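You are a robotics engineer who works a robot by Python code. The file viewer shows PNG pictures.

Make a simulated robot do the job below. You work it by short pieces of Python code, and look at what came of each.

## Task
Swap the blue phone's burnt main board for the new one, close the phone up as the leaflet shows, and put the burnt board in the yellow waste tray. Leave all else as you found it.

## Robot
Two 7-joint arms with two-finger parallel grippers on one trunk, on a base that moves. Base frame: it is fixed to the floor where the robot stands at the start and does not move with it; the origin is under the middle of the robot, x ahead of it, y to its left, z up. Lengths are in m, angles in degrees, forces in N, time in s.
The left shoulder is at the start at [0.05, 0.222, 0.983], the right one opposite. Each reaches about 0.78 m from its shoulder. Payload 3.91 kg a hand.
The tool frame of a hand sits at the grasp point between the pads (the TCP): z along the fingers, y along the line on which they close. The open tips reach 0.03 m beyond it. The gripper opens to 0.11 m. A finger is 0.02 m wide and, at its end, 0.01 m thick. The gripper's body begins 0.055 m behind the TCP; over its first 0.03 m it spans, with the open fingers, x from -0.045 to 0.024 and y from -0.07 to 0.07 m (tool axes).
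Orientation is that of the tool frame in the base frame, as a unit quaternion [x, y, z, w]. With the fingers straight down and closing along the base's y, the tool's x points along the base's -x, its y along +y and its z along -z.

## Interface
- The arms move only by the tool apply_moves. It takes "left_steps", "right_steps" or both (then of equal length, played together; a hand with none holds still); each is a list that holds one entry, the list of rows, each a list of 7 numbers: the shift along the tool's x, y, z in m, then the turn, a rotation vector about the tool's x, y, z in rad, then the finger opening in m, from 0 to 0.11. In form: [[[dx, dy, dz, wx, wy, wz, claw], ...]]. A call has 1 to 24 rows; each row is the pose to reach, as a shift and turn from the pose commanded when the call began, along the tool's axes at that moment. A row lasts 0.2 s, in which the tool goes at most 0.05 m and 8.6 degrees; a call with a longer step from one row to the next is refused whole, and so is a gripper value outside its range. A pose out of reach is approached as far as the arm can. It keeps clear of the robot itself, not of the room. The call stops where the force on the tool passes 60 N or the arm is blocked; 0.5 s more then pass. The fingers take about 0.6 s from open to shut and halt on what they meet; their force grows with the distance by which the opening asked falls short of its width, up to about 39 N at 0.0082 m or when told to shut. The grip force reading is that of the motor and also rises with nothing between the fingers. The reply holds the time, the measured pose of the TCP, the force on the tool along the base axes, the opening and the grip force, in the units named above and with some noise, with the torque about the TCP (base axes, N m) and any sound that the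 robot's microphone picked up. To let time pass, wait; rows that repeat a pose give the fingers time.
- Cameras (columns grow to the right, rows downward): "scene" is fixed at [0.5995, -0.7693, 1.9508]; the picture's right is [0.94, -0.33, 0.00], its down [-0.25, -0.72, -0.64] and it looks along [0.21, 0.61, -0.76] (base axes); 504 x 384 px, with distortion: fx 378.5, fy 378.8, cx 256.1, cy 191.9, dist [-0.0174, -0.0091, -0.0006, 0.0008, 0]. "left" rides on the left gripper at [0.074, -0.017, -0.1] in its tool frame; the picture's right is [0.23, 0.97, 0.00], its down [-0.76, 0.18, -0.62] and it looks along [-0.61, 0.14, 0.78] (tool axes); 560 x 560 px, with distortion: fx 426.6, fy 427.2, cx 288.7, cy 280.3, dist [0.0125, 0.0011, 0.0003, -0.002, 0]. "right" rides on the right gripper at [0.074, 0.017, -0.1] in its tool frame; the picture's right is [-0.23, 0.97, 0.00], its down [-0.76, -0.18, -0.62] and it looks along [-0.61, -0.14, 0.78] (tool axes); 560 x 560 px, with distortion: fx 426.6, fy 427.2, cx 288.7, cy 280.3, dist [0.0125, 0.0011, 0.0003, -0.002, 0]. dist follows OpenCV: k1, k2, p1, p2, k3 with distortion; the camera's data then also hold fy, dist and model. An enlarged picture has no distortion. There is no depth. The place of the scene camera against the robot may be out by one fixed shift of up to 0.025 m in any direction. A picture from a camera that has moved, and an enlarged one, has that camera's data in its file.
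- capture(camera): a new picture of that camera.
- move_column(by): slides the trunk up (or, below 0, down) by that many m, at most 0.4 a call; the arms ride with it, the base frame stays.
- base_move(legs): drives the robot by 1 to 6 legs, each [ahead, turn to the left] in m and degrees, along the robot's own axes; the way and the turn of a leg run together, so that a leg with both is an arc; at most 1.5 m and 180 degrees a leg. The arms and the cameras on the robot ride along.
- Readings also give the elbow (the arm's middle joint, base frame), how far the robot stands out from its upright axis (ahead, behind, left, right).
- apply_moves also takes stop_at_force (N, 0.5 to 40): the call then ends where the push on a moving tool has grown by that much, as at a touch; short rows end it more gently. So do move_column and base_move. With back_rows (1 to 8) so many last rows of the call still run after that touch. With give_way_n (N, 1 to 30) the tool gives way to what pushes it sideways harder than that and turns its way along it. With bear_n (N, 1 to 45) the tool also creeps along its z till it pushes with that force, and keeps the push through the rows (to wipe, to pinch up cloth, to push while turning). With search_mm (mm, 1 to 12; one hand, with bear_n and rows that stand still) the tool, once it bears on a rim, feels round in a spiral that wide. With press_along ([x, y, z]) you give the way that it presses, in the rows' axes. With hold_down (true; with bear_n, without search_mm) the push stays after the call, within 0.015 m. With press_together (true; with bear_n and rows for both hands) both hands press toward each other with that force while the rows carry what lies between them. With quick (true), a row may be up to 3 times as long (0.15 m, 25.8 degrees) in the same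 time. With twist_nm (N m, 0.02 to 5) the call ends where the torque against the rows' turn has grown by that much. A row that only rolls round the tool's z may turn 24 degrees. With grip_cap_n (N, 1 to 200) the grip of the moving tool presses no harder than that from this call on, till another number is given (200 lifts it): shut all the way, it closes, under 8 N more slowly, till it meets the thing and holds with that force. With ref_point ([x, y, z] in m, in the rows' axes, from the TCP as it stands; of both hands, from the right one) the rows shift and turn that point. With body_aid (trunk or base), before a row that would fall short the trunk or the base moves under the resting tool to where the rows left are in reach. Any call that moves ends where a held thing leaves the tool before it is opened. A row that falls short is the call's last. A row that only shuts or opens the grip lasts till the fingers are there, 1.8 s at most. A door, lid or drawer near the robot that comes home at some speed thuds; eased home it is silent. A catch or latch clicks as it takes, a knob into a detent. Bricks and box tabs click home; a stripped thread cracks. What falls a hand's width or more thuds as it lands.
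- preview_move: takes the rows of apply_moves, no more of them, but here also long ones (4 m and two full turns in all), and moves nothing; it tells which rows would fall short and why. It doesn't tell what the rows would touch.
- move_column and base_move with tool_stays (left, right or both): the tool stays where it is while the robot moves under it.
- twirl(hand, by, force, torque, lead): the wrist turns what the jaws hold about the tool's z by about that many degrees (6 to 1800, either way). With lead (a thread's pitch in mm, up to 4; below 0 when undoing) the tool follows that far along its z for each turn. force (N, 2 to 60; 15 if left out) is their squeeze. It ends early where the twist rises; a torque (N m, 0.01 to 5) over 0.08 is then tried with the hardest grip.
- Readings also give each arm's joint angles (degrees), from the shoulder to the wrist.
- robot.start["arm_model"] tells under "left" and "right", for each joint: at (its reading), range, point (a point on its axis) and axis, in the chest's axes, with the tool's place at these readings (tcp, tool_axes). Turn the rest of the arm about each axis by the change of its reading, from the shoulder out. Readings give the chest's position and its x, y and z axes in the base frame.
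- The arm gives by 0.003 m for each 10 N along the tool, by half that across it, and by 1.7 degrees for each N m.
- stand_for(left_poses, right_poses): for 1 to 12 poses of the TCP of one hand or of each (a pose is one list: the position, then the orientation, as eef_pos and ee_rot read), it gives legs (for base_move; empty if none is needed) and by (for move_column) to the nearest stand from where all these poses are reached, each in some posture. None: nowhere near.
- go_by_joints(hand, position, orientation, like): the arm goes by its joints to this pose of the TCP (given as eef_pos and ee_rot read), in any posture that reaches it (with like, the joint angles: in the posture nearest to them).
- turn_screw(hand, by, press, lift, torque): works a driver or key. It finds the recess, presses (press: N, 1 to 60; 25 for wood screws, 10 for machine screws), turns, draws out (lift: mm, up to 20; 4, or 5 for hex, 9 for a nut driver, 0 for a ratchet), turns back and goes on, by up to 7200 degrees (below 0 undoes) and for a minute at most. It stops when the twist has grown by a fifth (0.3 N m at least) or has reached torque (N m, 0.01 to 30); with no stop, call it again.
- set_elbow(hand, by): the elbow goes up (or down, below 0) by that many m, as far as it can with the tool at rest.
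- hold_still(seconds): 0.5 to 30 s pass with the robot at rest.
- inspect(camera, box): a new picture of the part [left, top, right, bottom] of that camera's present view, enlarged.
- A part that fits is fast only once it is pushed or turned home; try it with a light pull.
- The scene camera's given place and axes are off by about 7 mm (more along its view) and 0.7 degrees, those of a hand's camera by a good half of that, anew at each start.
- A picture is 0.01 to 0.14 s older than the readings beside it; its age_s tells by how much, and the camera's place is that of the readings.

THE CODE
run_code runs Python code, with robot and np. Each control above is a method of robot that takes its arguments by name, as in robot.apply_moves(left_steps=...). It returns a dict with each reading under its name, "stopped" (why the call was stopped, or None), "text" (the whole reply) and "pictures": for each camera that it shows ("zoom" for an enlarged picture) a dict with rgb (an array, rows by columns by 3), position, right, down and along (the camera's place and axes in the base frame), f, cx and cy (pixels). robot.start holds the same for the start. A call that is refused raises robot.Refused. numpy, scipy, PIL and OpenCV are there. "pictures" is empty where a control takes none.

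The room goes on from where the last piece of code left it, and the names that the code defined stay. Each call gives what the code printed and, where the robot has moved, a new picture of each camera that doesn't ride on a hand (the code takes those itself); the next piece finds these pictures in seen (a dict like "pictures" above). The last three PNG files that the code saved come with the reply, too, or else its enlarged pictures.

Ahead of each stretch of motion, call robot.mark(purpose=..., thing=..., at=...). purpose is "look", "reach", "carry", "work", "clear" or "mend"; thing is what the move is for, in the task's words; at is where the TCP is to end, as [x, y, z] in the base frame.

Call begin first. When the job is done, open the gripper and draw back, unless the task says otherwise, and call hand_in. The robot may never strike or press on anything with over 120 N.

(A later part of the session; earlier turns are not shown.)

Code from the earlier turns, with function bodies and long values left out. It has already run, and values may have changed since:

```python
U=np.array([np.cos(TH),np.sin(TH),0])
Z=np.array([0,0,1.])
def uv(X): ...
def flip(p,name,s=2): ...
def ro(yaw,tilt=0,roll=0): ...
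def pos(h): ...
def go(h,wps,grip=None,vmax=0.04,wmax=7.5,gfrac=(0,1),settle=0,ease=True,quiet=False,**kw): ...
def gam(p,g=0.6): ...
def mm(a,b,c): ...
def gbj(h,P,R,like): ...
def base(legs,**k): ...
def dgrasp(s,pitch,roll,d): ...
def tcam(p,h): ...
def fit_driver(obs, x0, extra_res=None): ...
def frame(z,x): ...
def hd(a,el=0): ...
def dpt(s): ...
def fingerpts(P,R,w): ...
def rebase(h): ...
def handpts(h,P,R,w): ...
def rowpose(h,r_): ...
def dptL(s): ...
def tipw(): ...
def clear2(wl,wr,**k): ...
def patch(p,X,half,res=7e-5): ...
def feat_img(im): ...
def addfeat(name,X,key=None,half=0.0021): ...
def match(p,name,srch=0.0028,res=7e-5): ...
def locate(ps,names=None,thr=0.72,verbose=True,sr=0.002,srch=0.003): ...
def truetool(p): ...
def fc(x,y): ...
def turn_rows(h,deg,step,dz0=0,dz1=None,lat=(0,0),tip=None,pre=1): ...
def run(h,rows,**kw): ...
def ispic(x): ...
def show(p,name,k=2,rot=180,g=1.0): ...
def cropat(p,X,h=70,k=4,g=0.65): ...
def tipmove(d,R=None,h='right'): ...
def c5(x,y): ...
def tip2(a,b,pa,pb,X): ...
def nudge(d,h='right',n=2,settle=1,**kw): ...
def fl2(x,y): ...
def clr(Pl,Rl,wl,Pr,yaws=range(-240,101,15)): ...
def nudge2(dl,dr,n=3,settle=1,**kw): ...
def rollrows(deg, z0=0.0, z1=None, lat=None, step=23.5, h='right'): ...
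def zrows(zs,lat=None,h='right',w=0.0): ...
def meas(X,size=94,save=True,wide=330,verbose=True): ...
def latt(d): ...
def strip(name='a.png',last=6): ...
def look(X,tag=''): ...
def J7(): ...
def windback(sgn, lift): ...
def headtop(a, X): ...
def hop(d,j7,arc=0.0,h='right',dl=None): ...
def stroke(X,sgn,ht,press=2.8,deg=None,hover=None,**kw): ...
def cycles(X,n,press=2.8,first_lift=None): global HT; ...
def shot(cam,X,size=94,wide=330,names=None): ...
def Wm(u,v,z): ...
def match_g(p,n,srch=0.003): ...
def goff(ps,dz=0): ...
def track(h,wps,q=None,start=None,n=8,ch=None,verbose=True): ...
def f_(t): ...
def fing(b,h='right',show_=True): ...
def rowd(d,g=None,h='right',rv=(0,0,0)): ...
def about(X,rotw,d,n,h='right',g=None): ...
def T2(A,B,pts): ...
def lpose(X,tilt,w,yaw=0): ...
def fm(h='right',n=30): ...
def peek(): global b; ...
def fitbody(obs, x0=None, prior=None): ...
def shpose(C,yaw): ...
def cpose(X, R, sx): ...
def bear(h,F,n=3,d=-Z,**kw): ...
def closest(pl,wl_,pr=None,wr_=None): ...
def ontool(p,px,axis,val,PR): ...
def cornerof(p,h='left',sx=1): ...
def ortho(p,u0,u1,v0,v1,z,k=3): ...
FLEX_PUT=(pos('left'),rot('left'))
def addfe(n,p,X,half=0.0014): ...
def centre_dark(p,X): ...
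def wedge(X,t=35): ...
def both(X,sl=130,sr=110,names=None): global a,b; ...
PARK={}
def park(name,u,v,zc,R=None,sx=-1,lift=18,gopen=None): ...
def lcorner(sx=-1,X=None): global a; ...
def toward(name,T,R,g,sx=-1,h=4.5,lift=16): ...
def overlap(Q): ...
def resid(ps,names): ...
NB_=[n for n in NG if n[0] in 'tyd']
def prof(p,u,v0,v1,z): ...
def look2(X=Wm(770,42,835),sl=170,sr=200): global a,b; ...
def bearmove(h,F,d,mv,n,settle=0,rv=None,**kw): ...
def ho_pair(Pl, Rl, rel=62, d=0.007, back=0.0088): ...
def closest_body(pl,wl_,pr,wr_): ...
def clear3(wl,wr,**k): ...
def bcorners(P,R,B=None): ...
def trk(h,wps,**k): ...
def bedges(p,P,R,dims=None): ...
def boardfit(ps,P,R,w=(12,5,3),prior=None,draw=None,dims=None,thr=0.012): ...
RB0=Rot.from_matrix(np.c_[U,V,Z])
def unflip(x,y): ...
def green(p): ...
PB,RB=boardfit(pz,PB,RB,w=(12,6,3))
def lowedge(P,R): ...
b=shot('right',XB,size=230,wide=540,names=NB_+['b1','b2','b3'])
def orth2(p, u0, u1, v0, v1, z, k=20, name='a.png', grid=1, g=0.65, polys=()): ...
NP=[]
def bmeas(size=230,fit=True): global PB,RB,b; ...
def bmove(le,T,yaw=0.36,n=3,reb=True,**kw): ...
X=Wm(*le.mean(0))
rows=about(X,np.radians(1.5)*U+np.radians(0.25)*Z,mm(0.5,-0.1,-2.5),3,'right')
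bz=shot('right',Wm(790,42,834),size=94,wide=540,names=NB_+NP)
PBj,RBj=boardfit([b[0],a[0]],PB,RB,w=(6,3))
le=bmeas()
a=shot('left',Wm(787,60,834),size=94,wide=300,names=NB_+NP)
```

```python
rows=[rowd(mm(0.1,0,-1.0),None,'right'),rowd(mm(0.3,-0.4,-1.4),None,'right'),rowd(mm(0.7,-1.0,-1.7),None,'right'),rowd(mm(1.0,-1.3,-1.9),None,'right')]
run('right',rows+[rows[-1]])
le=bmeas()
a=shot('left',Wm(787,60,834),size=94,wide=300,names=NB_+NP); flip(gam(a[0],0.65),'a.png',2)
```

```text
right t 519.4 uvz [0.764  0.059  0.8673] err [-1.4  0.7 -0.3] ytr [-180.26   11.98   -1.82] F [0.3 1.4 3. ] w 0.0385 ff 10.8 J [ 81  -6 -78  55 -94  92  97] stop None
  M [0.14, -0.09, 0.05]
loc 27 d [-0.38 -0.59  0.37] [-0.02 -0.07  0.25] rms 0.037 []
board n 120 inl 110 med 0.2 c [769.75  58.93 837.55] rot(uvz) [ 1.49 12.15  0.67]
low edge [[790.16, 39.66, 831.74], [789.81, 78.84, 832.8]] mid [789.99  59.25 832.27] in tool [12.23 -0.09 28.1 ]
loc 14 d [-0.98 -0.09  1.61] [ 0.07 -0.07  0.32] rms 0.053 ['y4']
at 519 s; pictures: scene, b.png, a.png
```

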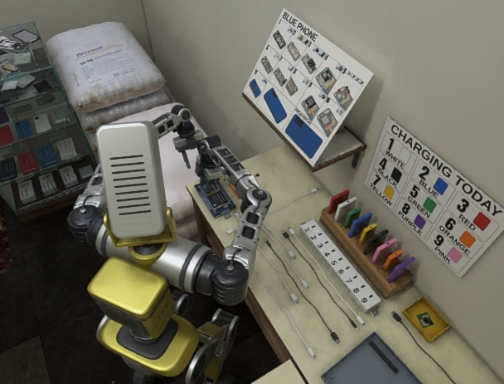

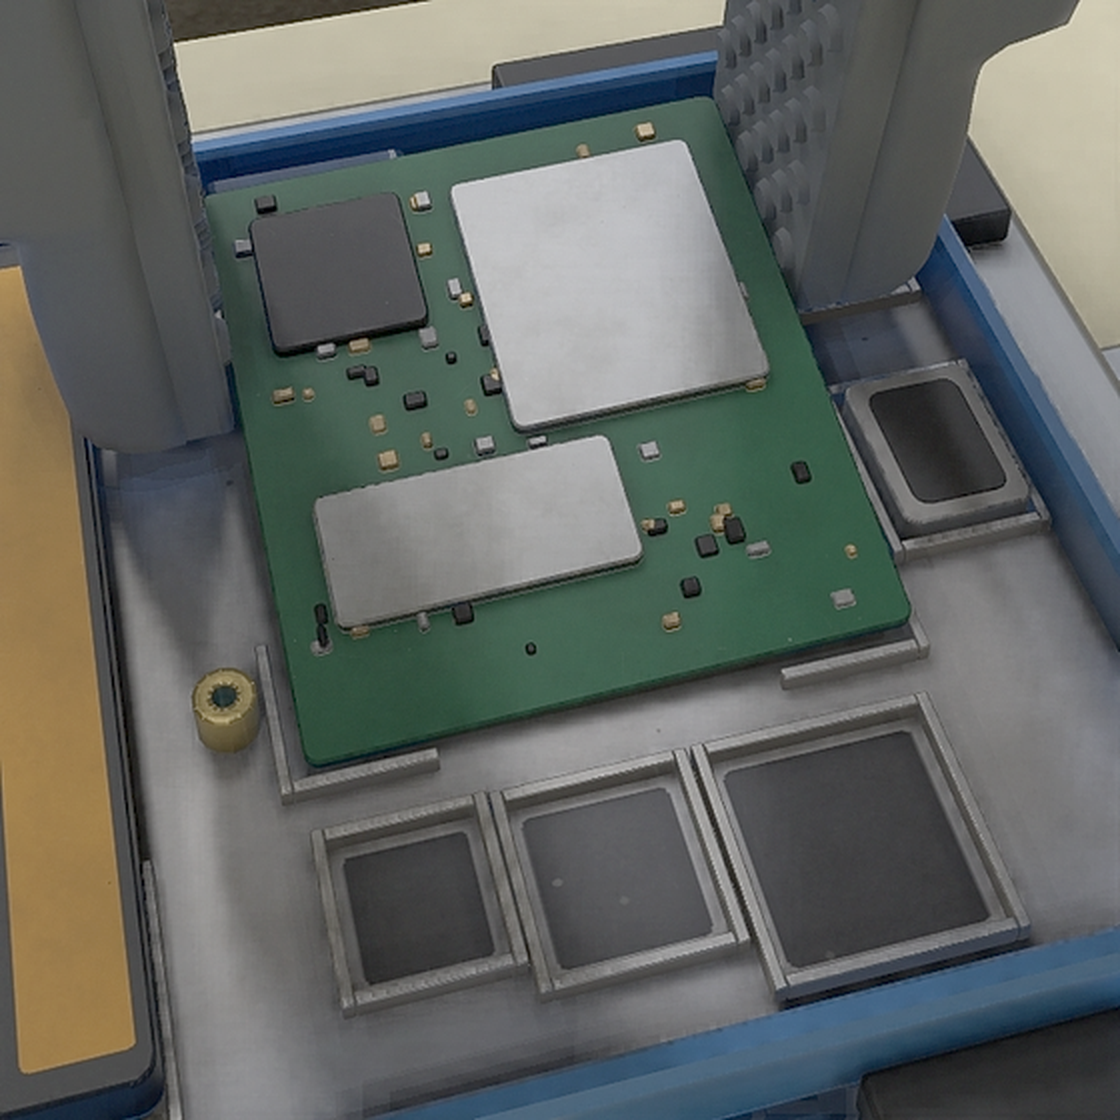

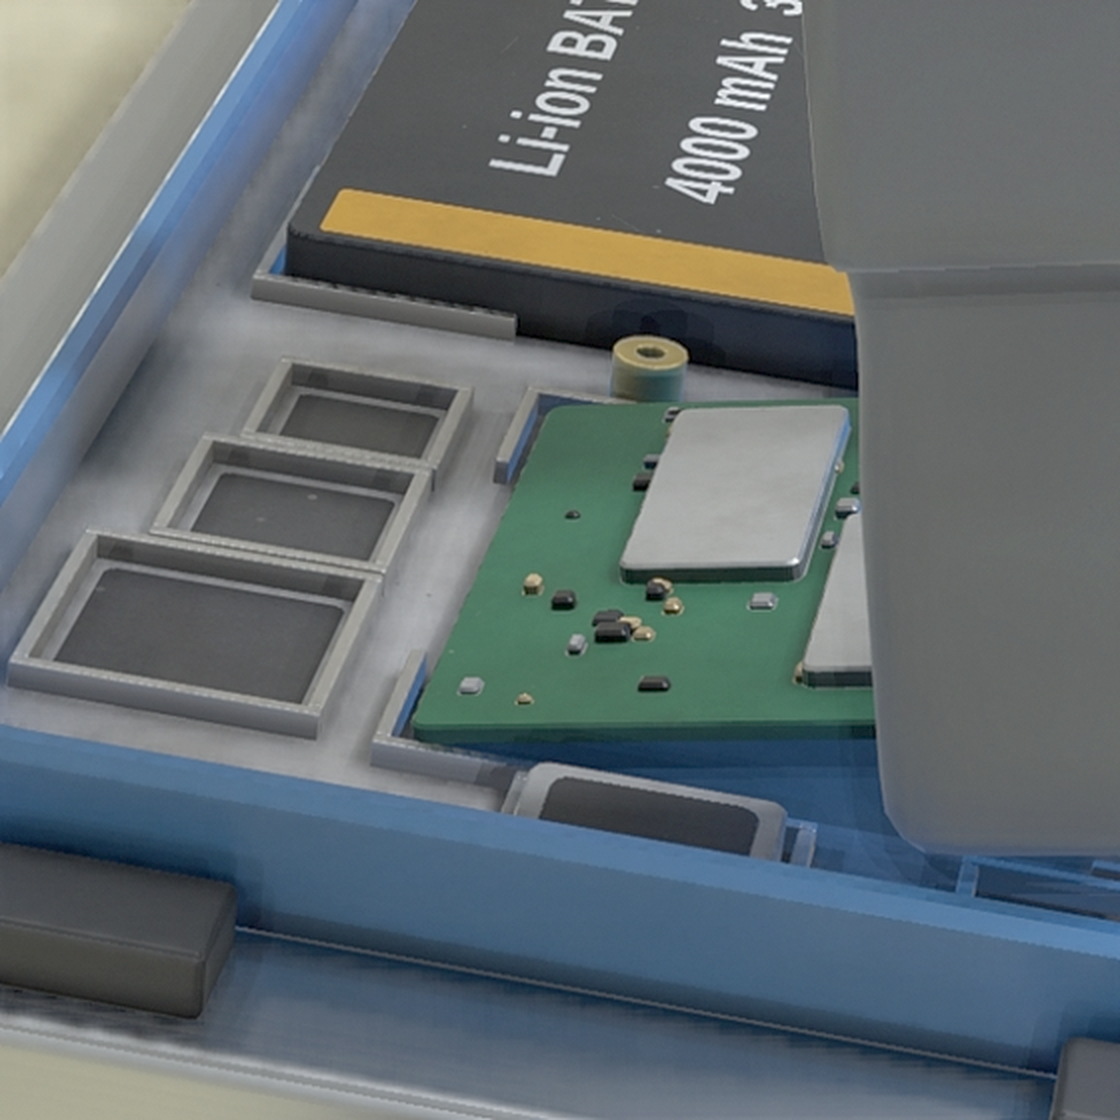

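```python
nudge(mm(1.0,-1.3,0.2),'right',n=2,settle=1)
le=bmeas()
a=shot('left',Wm(787,60,834),size=94,wide=300,names=NB_+NP); flip(gam(a[0],0.65),'a.png',2)
```

```text
right t 520.1 uvz [0.7645 0.0581 0.8676] err [-1.8  1.2 -0.2] ytr [-180.42   12.07   -1.61] F [-2.5  2.2  2.8] w 0.0385 ff 10.3 J [ 81  -6 -78  55 -93  92  97] stop None
  M [0.05, 0.0, -0.02]
loc 29 d [ 0.4  -0.96 -1.66] [ 0.02  0.52 -0.15] rms 0.12 ['p3', 'p4', 't0', 't1', 't3', 't4', 't5', 'p3', 'p4', 'p6']
board n 120 inl 103 med 0.23 c [770.06  58.53 836.78] rot(uvz) [ 1.43 12.78  0.1 ]
low edge [[790.22, 39.06, 830.79], [790.26, 78.24, 831.77]] mid [790.24  58.65 831.28] in tool [12.21 -0.1  28.09]
loc 14 d [ 0.54 -0.03  1.95] [0.2  0.03 0.01] rms 0.07 ['p3']
at 520 s; pictures: scene, b.png, a.png
```

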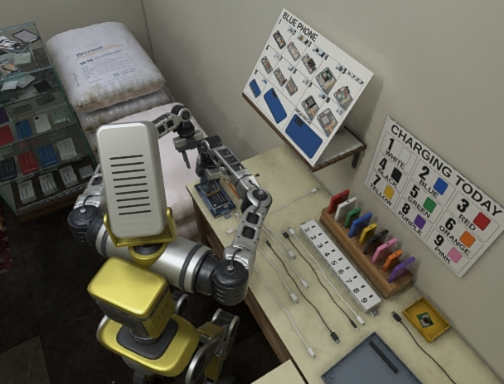

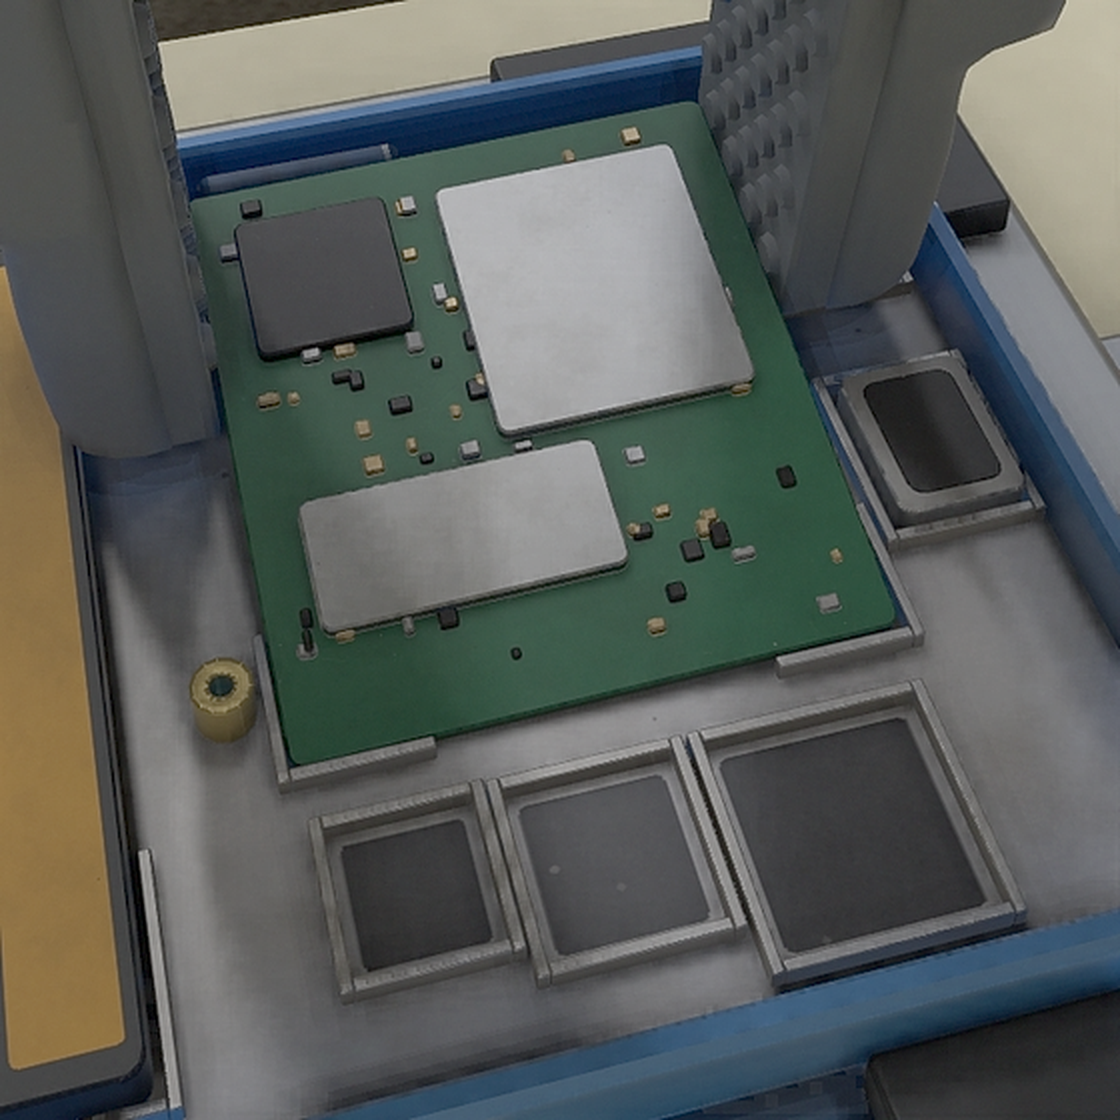

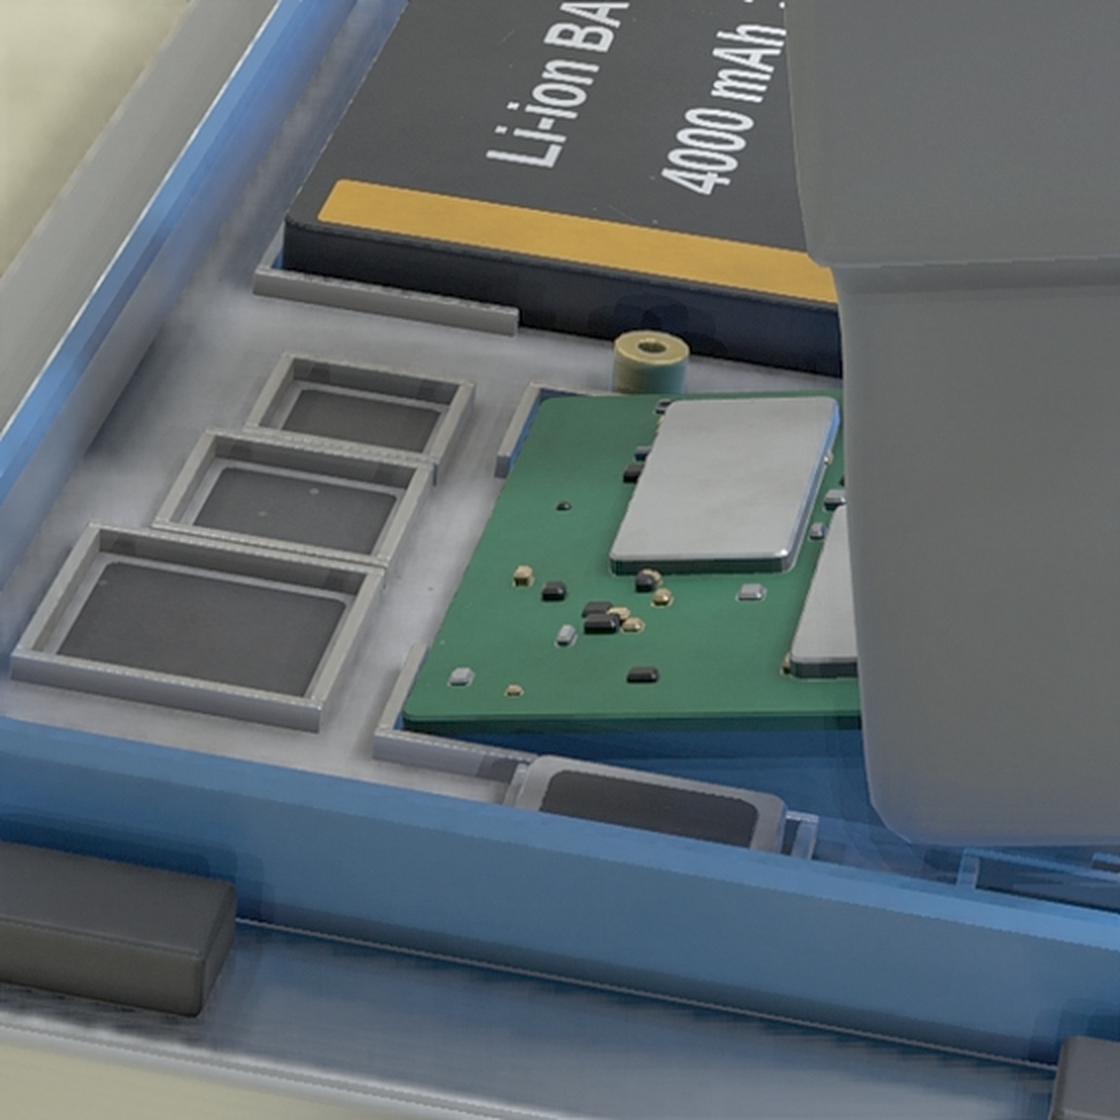

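```python
robot.mark(purpose='clear',thing='new main board',at=[float(x) for x in pos('right')+mm(0,0,6)])
rows=[rowd(mm(-0.2,0.3,0.3),0.0395,'right'),rowd(mm(-0.4,0.6,0.6),0.0425,'right'),rowd(mm(-0.5,1.0,1.0),0.0435,'right'),rowd(mm(-0.5,1.0,1.0),0.0435,'right')]
run('right',rows)
b=shot('right',Wm(775,58.7,835),size=230,wide=540,names=NB_+NP); flip(gam(b[0],0.65),'b.png',2)
a=shot('left',Wm(775,60,834),size=130,wide=300,names=NB_+NP); flip(gam(a[0],0.65),'a.png',2)
```

```text
right t 521.3 uvz [0.7651 0.0599 0.8668] err [-0.7  1.9 -2. ] ytr [-180.4    11.95   -1.73] F [-2.2  1.5  1.1] w 0.0435 ff 0.0 J [ 81  -6 -78  54 -93  92  97] stop None
  M [0.08, 0.14, -0.03]
loc 28 d [-0.1  -1.42 -0.99] [ 0.01  0.63 -0.24] rms 0.118 ['p3', 'p4', 'p6', 't0', 't1', 't4', 't5', 'p4', 'p6']
loc 15 d [ 0.71 -0.24  1.59] [0.14 0.12 0.01] rms 0.061 []
at 521 s; pictures: scene, b.png, a.png
```

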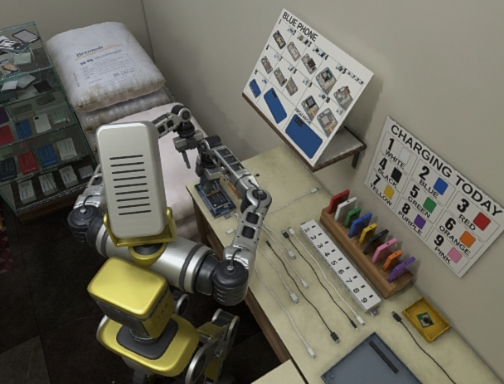

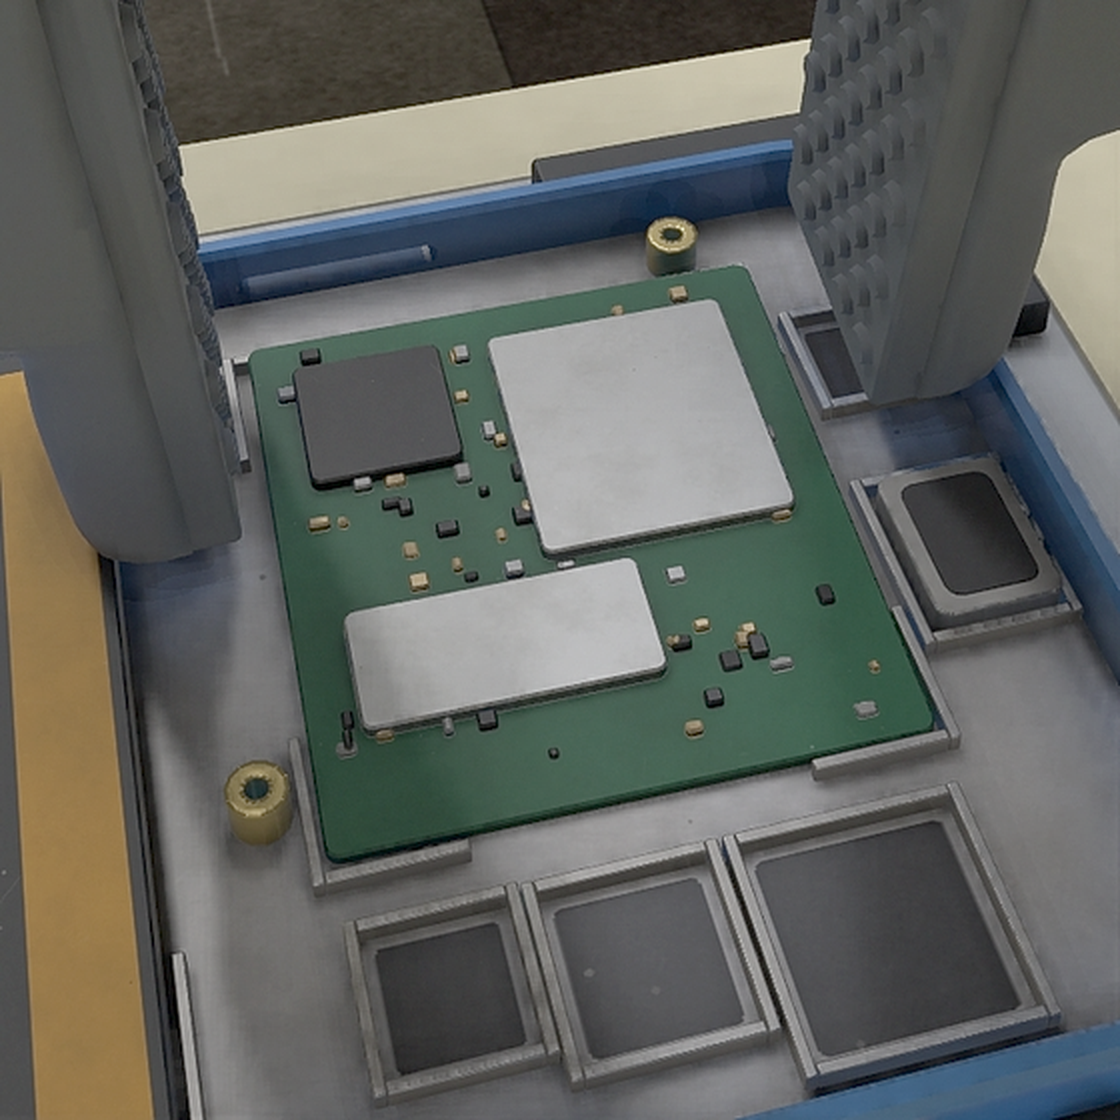

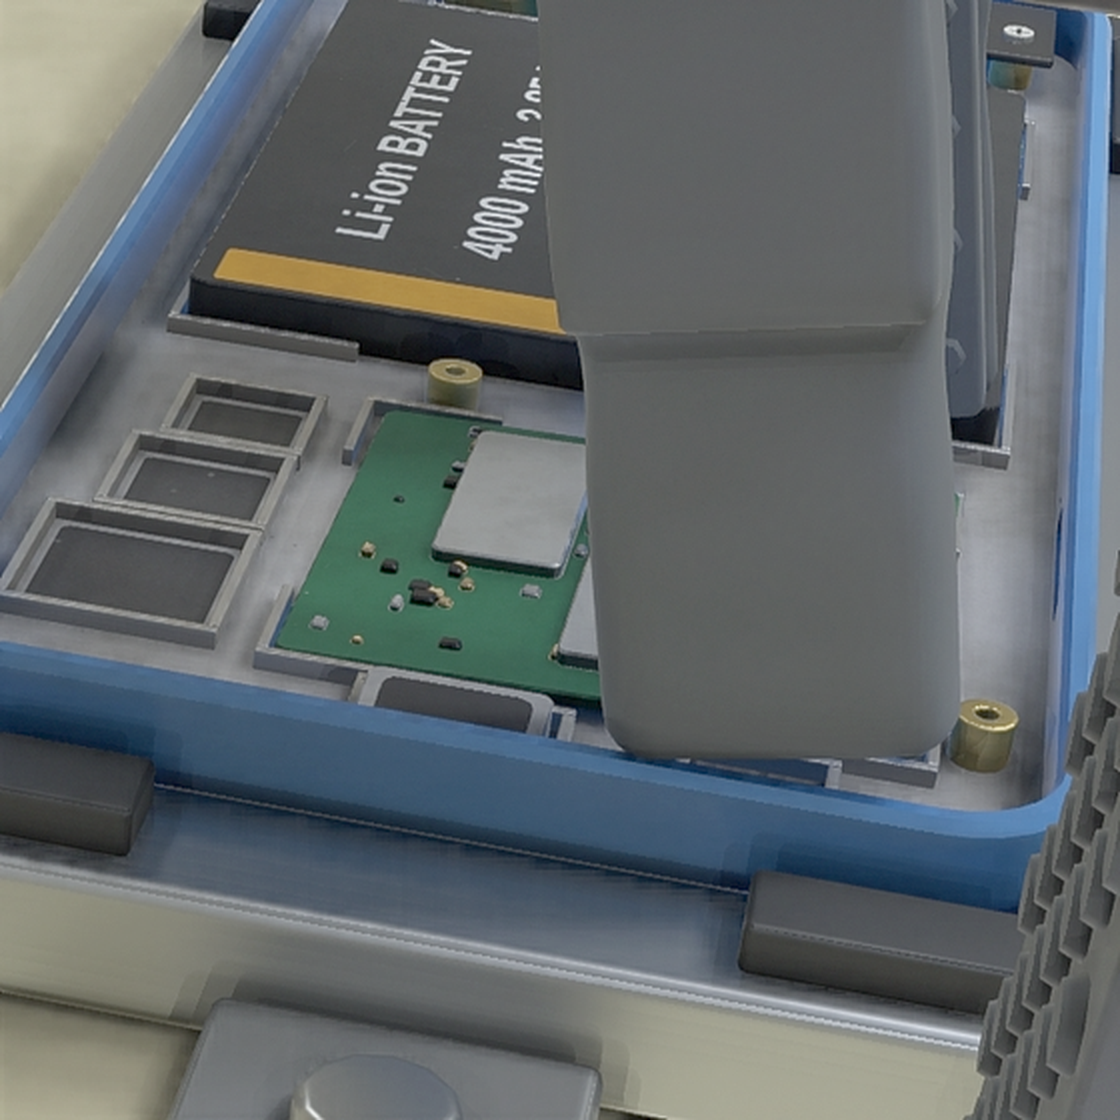

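```python
NF=NP+['b1','b2','b3']
b=shot('right',Wm(778,58.7,835),size=250,wide=400,names=NF)
PB,RB=boardfit(b[0],Wm(770.3,58.7,834),RB0,w=(10,5,3))
print(np.array([uv(PB+RB.apply([su*0.0209,s*0.0196,0]))*1000 for su in (1,-1) for s in(-1,1)]).round(2))
orth2(b[0],742,798,33,84,833.8,k=20,name='a.png',grid=2)
resid([b[0],b[1]],NF+NB_)
```

```text
loc 20 d [-0.76 -2.33 -0.13] [ 0.49  0.22 -0.21] rms 0.103 ['b3', 'b3']
board n 120 inl 113 med 0.23 c [769.22  59.15 833.  ] rot(uvz) [ 1.13  2.08 -1.26]
[[789.67  39.11 831.86]
 [790.54  78.29 832.62]
 [747.9   40.01 833.39]
 [748.78  79.2  834.15]]
p0 [[-0.0, 0.05], [0.02, 0.06]]; p1 [[-0.02, 0.05], [0.0, 0.07]]; p2 [[-0.03, 0.04], [-0.0, 0.05]]; p3 [[-0.01, 0.09], [-0.01, 0.13]]; p4 [[0.06, -0.07], [0.11, -0.03]]; p5 [[0.01, -0.04], [-0.02, -0.01]]; p6 [[-0.01, -0.0], [-0.02, 0.04]]; p7 [[0.02, -0.03], [0.03, 0.0]]; b1 [[-0.02, -0.11], [0.07, -0.11]]; b2 []; b3 [[-0.1, -0.37], [-0.03, -0.34]]; y1 []; y3 [[0.42, -0.28], [0.5, -0.29]]; y4 []; t0 [[0.18, -0.48]]; t1 [[0.2, -0.39]]; t2 []; t3 []; t4 [[0.26, -0.43]]; t5 [[0.27, -0.33]]; t6 []; t7 []; t8 []; t9 []; t10 []; t11 []; y2 []; d0 [[0.39, -0.26]]; d1 [[0.39, -0.19]]; d2 [[0.4, -0.12]]; d3 [];
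at 521 s; pictures: a.png
```

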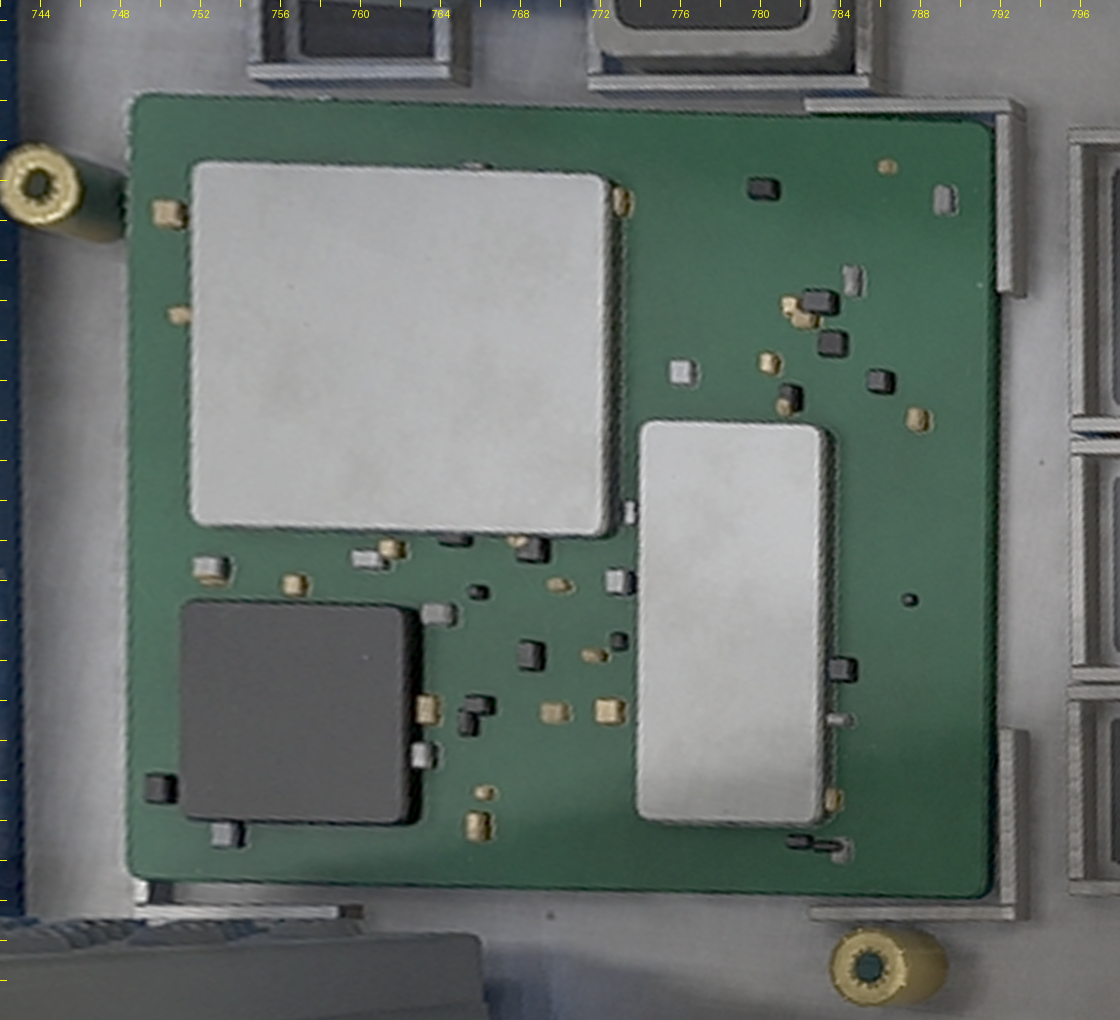

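```python
P,R=truetool(b[0]); rebase('right')
Rt=ro(-179.67,12); Pt=cpose(Wm(762.5,57,837.8),Rt,1)[0]; d=Pt-P; print(uv(d)*1000)
robot.mark(purpose='work',thing='new main board',at=[float(x) for x in Pt+mm(0,0,-3)])
p0=pos('right')
go('right',[(p0+mm(-0.3,0.5,4),None,0.003),(p0+d+mm(0,0,2),Rt,0.003),(p0+d,Rt,0.002)],grip=0.0,gfrac=(0.25,0.7),settle=1)
bear('right',3,n=5)
b=shot('right',Wm(778,58.7,835),size=250,wide=400,names=NF); print(cornerof(b[0],'right',1))
orth2(b[0],742,798,33,84,833.8,k=20,name='a.png',grid=2)
resid([b[0],b[1]],NF+NB_)
```

```text
[-5.0616 -1.6347  1.6021]
right t 522.7 uvz [0.7591 0.0577 0.8684] err [-0.9 -0.5 -0. ] ytr [-179.98   11.93   -0.02] F [-0.   0.4 -0.5] w 0.0 ff 30.3 J [ 81  -7 -78  54 -93  93  97] stop None
right t 523.9 uvz [0.7591 0.0561 0.8668] err [0. 0. 0.] ytr [-179.85   11.93   -0.13] F [-1.3  0.6  2.5] w 0.0 ff 30.0 J [ 81  -7 -78  54 -93  93  97] stop None
  > left_mean force: [0.16, -0.31, 0.27]
  > right_mean force: [0.09, -0.04, 2.1]
loc 22 d [-0.02 -1.4  -0.8 ] [ 0.65  0.24 -0.39] rms 0.105 ['b3', 'b3']
[762.2705  56.7381 835.5305]
p0 [[0.03, 0.08], [0.04, 0.1]]; p1 [[0.02, 0.04], [0.04, 0.08]]; p2 [[-0.03, 0.04], [-0.0, 0.06]]; p3 [[-0.05, 0.09], [-0.03, 0.13]]; p4 [[0.11, -0.09], [0.1, -0.05]]; p5 [[-0.04, -0.04], [-0.05, -0.0]]; p6 [[-0.08, 0.03], [-0.07, 0.07]]; p7 [[0.07, -0.05], [0.04, -0.01]]; b1 [[-0.04, -0.06], [0.03, -0.05]]; b2 [[0.02, -0.08], [0.07, -0.04]]; b3 [[-0.09, -0.37], [-0.04, -0.34]]; y1 []; y3 [[0.61, -0.15]]; y4 []; t0 [[0.24, -0.37]]; t1 [[0.26, -0.26]]; t2 []; t3 []; t4 [[0.34, -0.31]]; t5 [[0.35, -0.17]]; t6 []; t7 []; t8 []; t9 []; t10 []; t11 []; y2 []; d0 [[0.47, -0.13]]; d1 [[0.47, -0.04]]; d2 []; d3 [];
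at 524 s; pictures: scene, a.png
```

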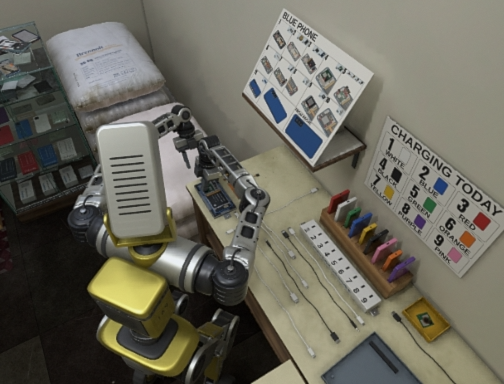

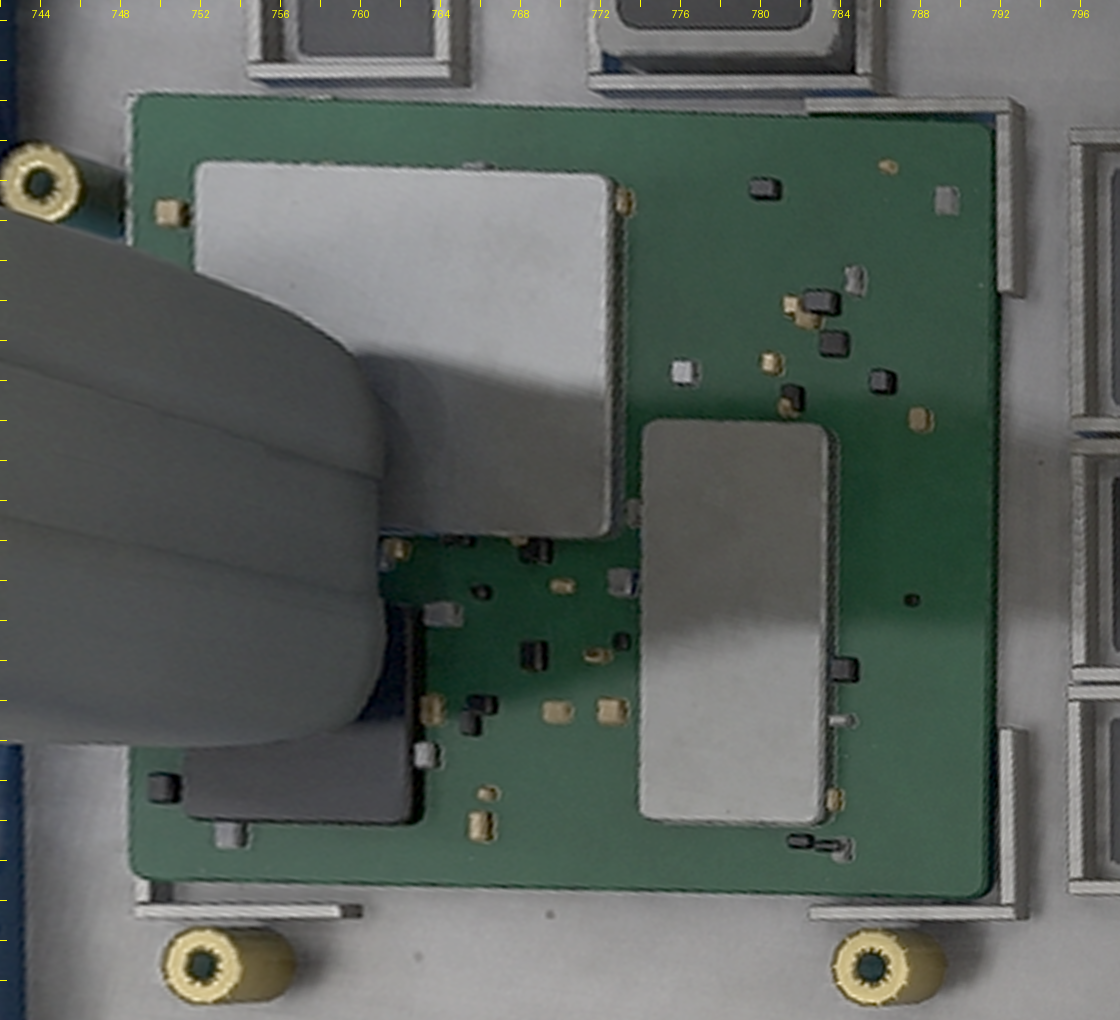

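```python
r=bearmove('right',3,-Z,mm(0.8,-1.8,0),4,settle=1)
b=shot('right',Wm(778,58.7,835),size=250,wide=400,names=NF); print(cornerof(b[0],'right',1))
orth2(b[0],742,798,33,84,833.8,k=20,name='a.png',grid=2)
```

```text
right t 525.1 uvz [0.7591 0.054  0.8649] err [0. 0. 0.] ytr [-179.97   11.95   -0.12] F [-0.1  0.   2.5] w 0.0 ff 30.0 J [ 81  -7 -78  54 -93  93  97] stop None
loc 22 d [ 0.75 -0.79  0.16] [ 0.67  0.2  -0.28] rms 0.106 ['b3', 'b3']
[763.1145  55.1332 834.5235]
at 525 s; pictures: scene, a.png
```

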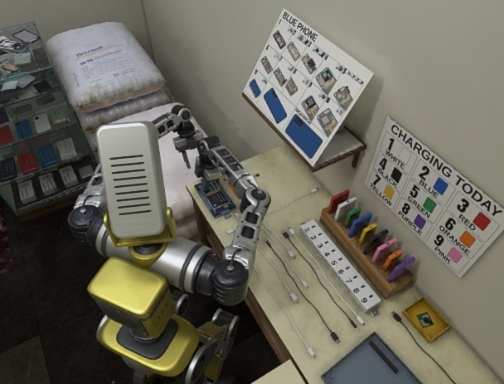

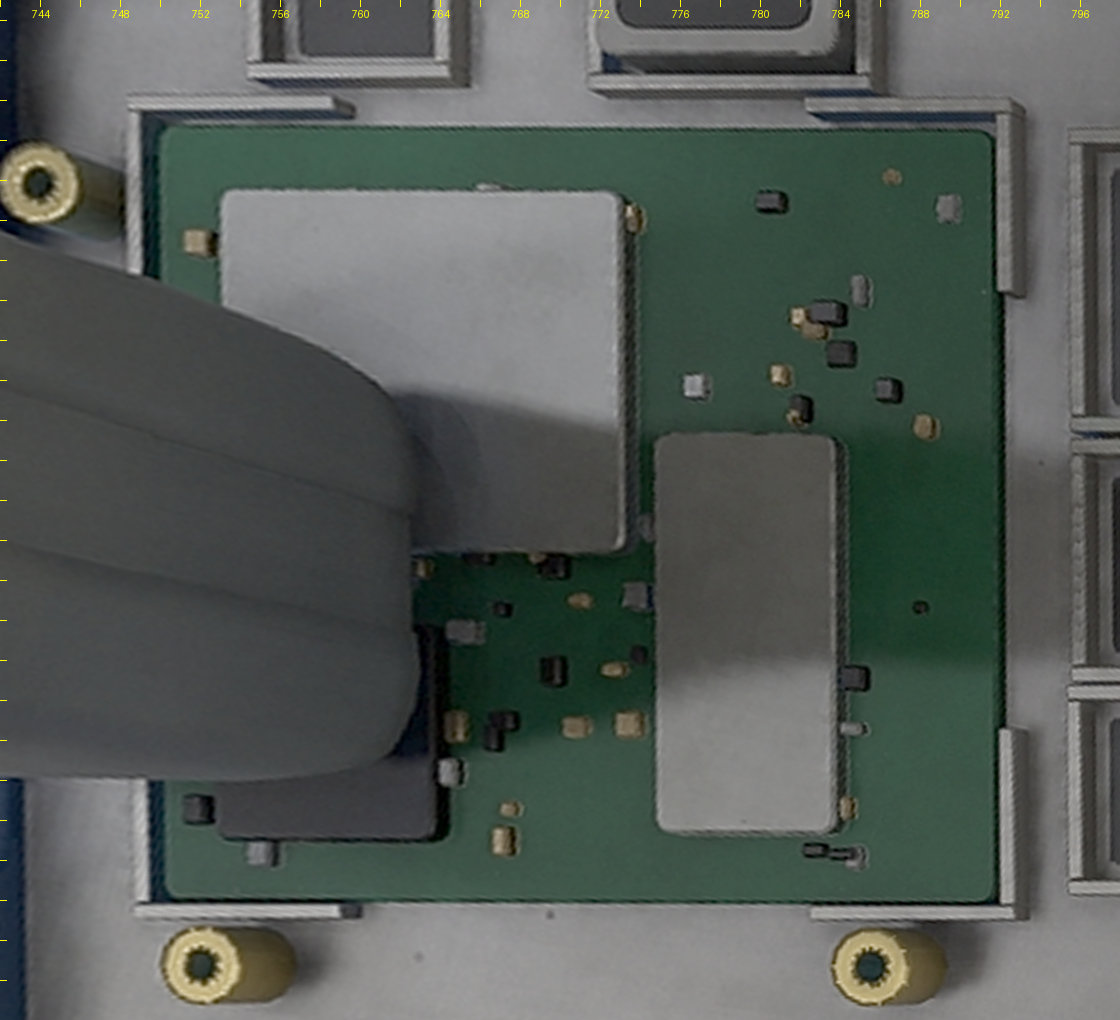

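```python
print('heard' in r['text'], [l for l in r['text'].split('\n') if 'heard' in l or 'sound' in l])
r=bear('right',8,n=6)
print([l for l in r['text'].split('\n') if 'heard' in l or 'sound' in l])
b=shot('right',Wm(778,58.7,835),size=250,wide=400,names=NF); print(cornerof(b[0],'right',1))
PB,RB=boardfit(b[0],Wm(770.3,58.5,833),RB0,w=(8,4,3))
print(PARK); print(FLEX_PUT)
```

```text
330.6, 'cy': 396.7, 'age_s': 0.052, 'rgb': array([[[127, 123, 100],
        [129, 125, 101],
        [132, 128, 103],
        ...,
        [141, 139, 114],
        [142, 140, 115],
        [142, 139, 114]],

       [[130, 127, 103],
        [132, 128, 104],
        [132, 128, 103],
        ...,
        [140, 137, 113],
        [139, 136, 111],
        [141, 139, 114]],

       [[134, 130, 106],
        [134, 130, 105],
        [135, 132, 106],
        ...,
        [141, 137, 114],
        [139, 136, 112],
        [140, 137, 112]],

       ...,

       [[ 45,  48,  47],
        [ 46,  49,  49],
        [ 45,  48,  47],
        ...,
        [ 51,  55,  54],
        [ 51,  55,  54],
        [ 50,  54,  54]],

       [[ 46,  49,  49],
        [ 45,  48,  48],
        [ 47,  49,  49],
        ...,
        [ 51,  54,  54],
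        [ 49,  53,  53],
        [ 50,  54,  53]],

       [[ 46,  50,  50],
        [ 46,  49,  50],
        [ 46,  48,  49],
        ...,
        [ 51,  54,  54],
        [ 51,  55,  54],
        [ 52,  55,  54]]], shape=(560, 560, 3), dtype=uint8), 'nom': {'position': array([0.9005, 0.2158, 0.9772]), 'right': array([ 0.3955, -0.9097,  0.1271]), 'down': array([-0.9171, -0.3836,  0.1083]), 'along': array([-0.0497, -0.1594, -0.986 ]), 'f': 1594.2, 'cx': 330.6, 'cy': 396.7, 'age_s': 0.052, 'rgb': array([[[127, 123, 100],
        [129, 125, 101],
        [132, 128, 103],
        ...,
        [141, 139, 114],
        [142, 140, 115],
        [142, 139, 114]],

       [[130, 127, 103],
        [132, 128, 104],
        [132, 128, 103],
        ...,
        [140, 137, 113],
        [139, 136, 111],
        [141, 139, 114]],

       [[134, 130, 106],
        [134, 130, 105],
        [135, 132, 106],
        ...,
        [141, 137, 114],
        [139, 136, 112],
        [140, 137, 112]],

       ...,

       [[ 45,  48,  47],
        [ 46,  49,  49],
        [ 45,  48,  47],
        ...,
        [ 51,  55,  54],
        [ 51,  55,  54],
        [ 50,  54,  54]],

       [[ 46,  49,  49],
        [ 45,  48,  48],
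        [ 47,  49,  49],
        ...,
        [ 51,  54,  54],
        [ 49,  53,  53],
        [ 50,  54,  53]],

       [[ 46,  50,  50],
        [ 46,  49,  50],
        [ 46,  48,  49],
        ...,
        [ 51,  54,  54],
        [ 51,  55,  54],
        [ 52,  55,  54]]], shape=(560, 560, 3), dtype=uint8)}, 'cam': 'left'}), 'red front camera': (array([0.8251, 0.228 , 0.8536]), Rotation.from_matrix(array([[-0.1751,  0.9823,  0.0662],
                            [ 0.9483,  0.1863, -0.2568],
                            [-0.2646,  0.0178, -0.9642]])), 0.0073, {'position': array([0.7905, 0.3175, 0.9248]), 'right': array([ 0.9151,  0.401 , -0.0422]), 'down': array([ 0.2688, -0.5288,  0.805 ]), 'along': array([ 0.3005, -0.748 , -0.5917]), 'f': 1593.3, 'cx': 282.2, 'cy': 593.9, 'age_s': 0.029, 'rgb': array([[[ 28,  26,  18],
        [ 28,  27,  19],
        [ 29,  28,  19],
        ...,
        [105, 103,  83],
        [105, 103,  83],
        [106, 105,  84]],

       [[ 28,  26,  19],
        [ 28,  26,  18],
        [ 29,  28,  20],
        ...,
        [106, 103,  84],
        [109, 106,  86],
        [107, 105,  85]],

       [[ 28,  26,  19],
        [ 27,  26,  18],
        [ 27,  26,  18],
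        ...,
        [105, 102,  83],
        [109, 106,  87],
        [108, 104,  86]],

       ...,

       [[ 49,  53,  57],
        [ 47,  51,  54],
        [ 43,  47,  51],
        ...,
        [ 53,  53,  42],
        [ 52,  52,  42],
        [ 52,  51,  41]],

       [[ 48,  52,  56],
        [ 46,  50,  53],
        [ 45,  49,  52],
        ...,
        [ 52,  52,  41],
        [ 51,  50,  40],
        [ 50,  49,  40]],

       [[ 48,  52,  54],
        [ 46,  50,  53],
        [ 43,  47,  51],
        ...,
        [ 52,  52,  42],
        [ 50,  49,  40],
        [ 50,  50,  41]]], shape=(560, 560, 3), dtype=uint8), 'nom': {'position': array([0.7881, 0.3204, 0.9298]), 'right': array([ 0.916 ,  0.3989, -0.0432]), 'down': array([ 0.2688, -0.5301,  0.8042]), 'along': array([ 0.2979, -0.7482, -0.5928]), 'f': 1593.3, 'cx': 282.2, 'cy': 593.9, 'age_s': 0.029, 'rgb': array([[[ 28,  26,  18],
        [ 28,  27,  19],
        [ 29,  28,  19],
        ...,
        [105, 103,  83],
        [105, 103,  83],
        [106, 105,  84]],

       [[ 28,  26,  19],
        [ 28,  26,  18],
        [ 29,  28,  20],
        ...,
        [106, 103,  84],
        [109, 106,  86],
        [107, 105,  85]],

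       [[ 28,  26,  19],
        [ 27,  26,  18],
        [ 27,  26,  18],
        ...,
        [105, 102,  83],
        [109, 106,  87],
        [108, 104,  86]],

       ...,

       [[ 49,  53,  57],
        [ 47,  51,  54],
        [ 43,  47,  51],
        ...,
        [ 53,  53,  42],
        [ 52,  52,  42],
        [ 52,  51,  41]],

       [[ 48,  52,  56],
        [ 46,  50,  53],
        [ 45,  49,  52],
        ...,
        [ 52,  52,  41],
        [ 51,  50,  40],
        [ 50,  49,  40]],

       [[ 48,  52,  54],
        [ 46,  50,  53],
        [ 43,  47,  51],
        ...,
        [ 52,  52,  42],
        [ 50,  49,  40],
        [ 50,  50,  41]]], shape=(560, 560, 3), dtype=uint8)}, 'cam': 'left'}, {'position': array([0.7912, 0.3178, 0.9252]), 'right': array([ 0.9154,  0.4005, -0.0405]), 'down': array([ 0.2671, -0.5292,  0.8054]), 'along': array([ 0.3011, -0.7481, -0.5914]), 'f': 1593.3, 'cx': 289.8, 'cy': 597.5, 'age_s': 0.026, 'rgb': array([[[ 40,  38,  28],
        [ 37,  34,  25],
        [ 38,  35,  26],
        ...,
        [102,  99,  81],
        [102, 101,  81],
        [102, 102,  82]],

       [[ 37,  36,  26],
        [ 35,  33,  24],
        [ 36,  34,  25],
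        ...,
        [105, 103,  83],
        [106, 104,  83],
        [107, 105,  84]],

       [[ 37,  35,  25],
        [ 34,  32,  23],
        [ 34,  32,  23],
        ...,
        [106, 103,  82],
        [107, 104,  83],
        [107, 104,  83]],

       ...,

       [[ 48,  51,  51],
        [ 48,  51,  50],
        [ 49,  51,  51],
        ...,
        [ 48,  50,  48],
        [ 47,  49,  47],
        [ 49,  50,  48]],

       [[ 47,  50,  50],
        [ 48,  50,  50],
        [ 48,  50,  51],
        ...,
        [ 47,  50,  48],
        [ 46,  49,  47],
        [ 47,  49,  46]],

       [[ 48,  49,  50],
        [ 48,  50,  51],
        [ 50,  52,  52],
        ...,
        [ 47,  50,  48],
        [ 47,  49,  47],
        [ 48,  49,  47]]], shape=(560, 560, 3), dtype=uint8), 'nom': {'position': array([0.7888, 0.3207, 0.9301]), 'right': array([ 0.9163,  0.3984, -0.0415]), 'down': array([ 0.2671, -0.5305,  0.8045]), 'along': array([ 0.2985, -0.7483, -0.5925]), 'f': 1593.3, 'cx': 289.8, 'cy': 597.5, 'age_s': 0.026, 'rgb': array([[[ 40,  38,  28],
        [ 37,  34,  25],
        [ 38,  35,  26],
        ...,
        [102,  99,  81],
        [102, 101,  81],
        [102, 102,  82]],

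       [[ 37,  36,  26],
        [ 35,  33,  24],
        [ 36,  34,  25],
        ...,
        [105, 103,  83],
        [106, 104,  83],
        [107, 105,  84]],

       [[ 37,  35,  25],
        [ 34,  32,  23],
        [ 34,  32,  23],
        ...,
        [106, 103,  82],
        [107, 104,  83],
        [107, 104,  83]],

       ...,

       [[ 48,  51,  51],
        [ 48,  51,  50],
        [ 49,  51,  51],
        ...,
        [ 48,  50,  48],
        [ 47,  49,  47],
        [ 49,  50,  48]],

       [[ 47,  50,  50],
        [ 48,  50,  50],
        [ 48,  50,  51],
        ...,
        [ 47,  50,  48],
        [ 46,  49,  47],
        [ 47,  49,  46]],

       [[ 48,  49,  50],
        [ 48,  50,  51],
        [ 50,  52,  52],
        ...,
        [ 47,  50,  48],
        [ 47,  49,  47],
        [ 48,  49,  47]]], shape=(560, 560, 3), dtype=uint8)}, 'cam': 'left'})}
(array([0.8361, 0.196 , 0.8521]), Rotation.from_matrix(array([[-0.1702,  0.9831,  0.0666],
                            [ 0.9122,  0.1828, -0.3668],
                            [-0.3728, -0.0016, -0.9279]])))
at 527 s; pictures: scene, 2104_zoom.png, 2105_zoom.png
```

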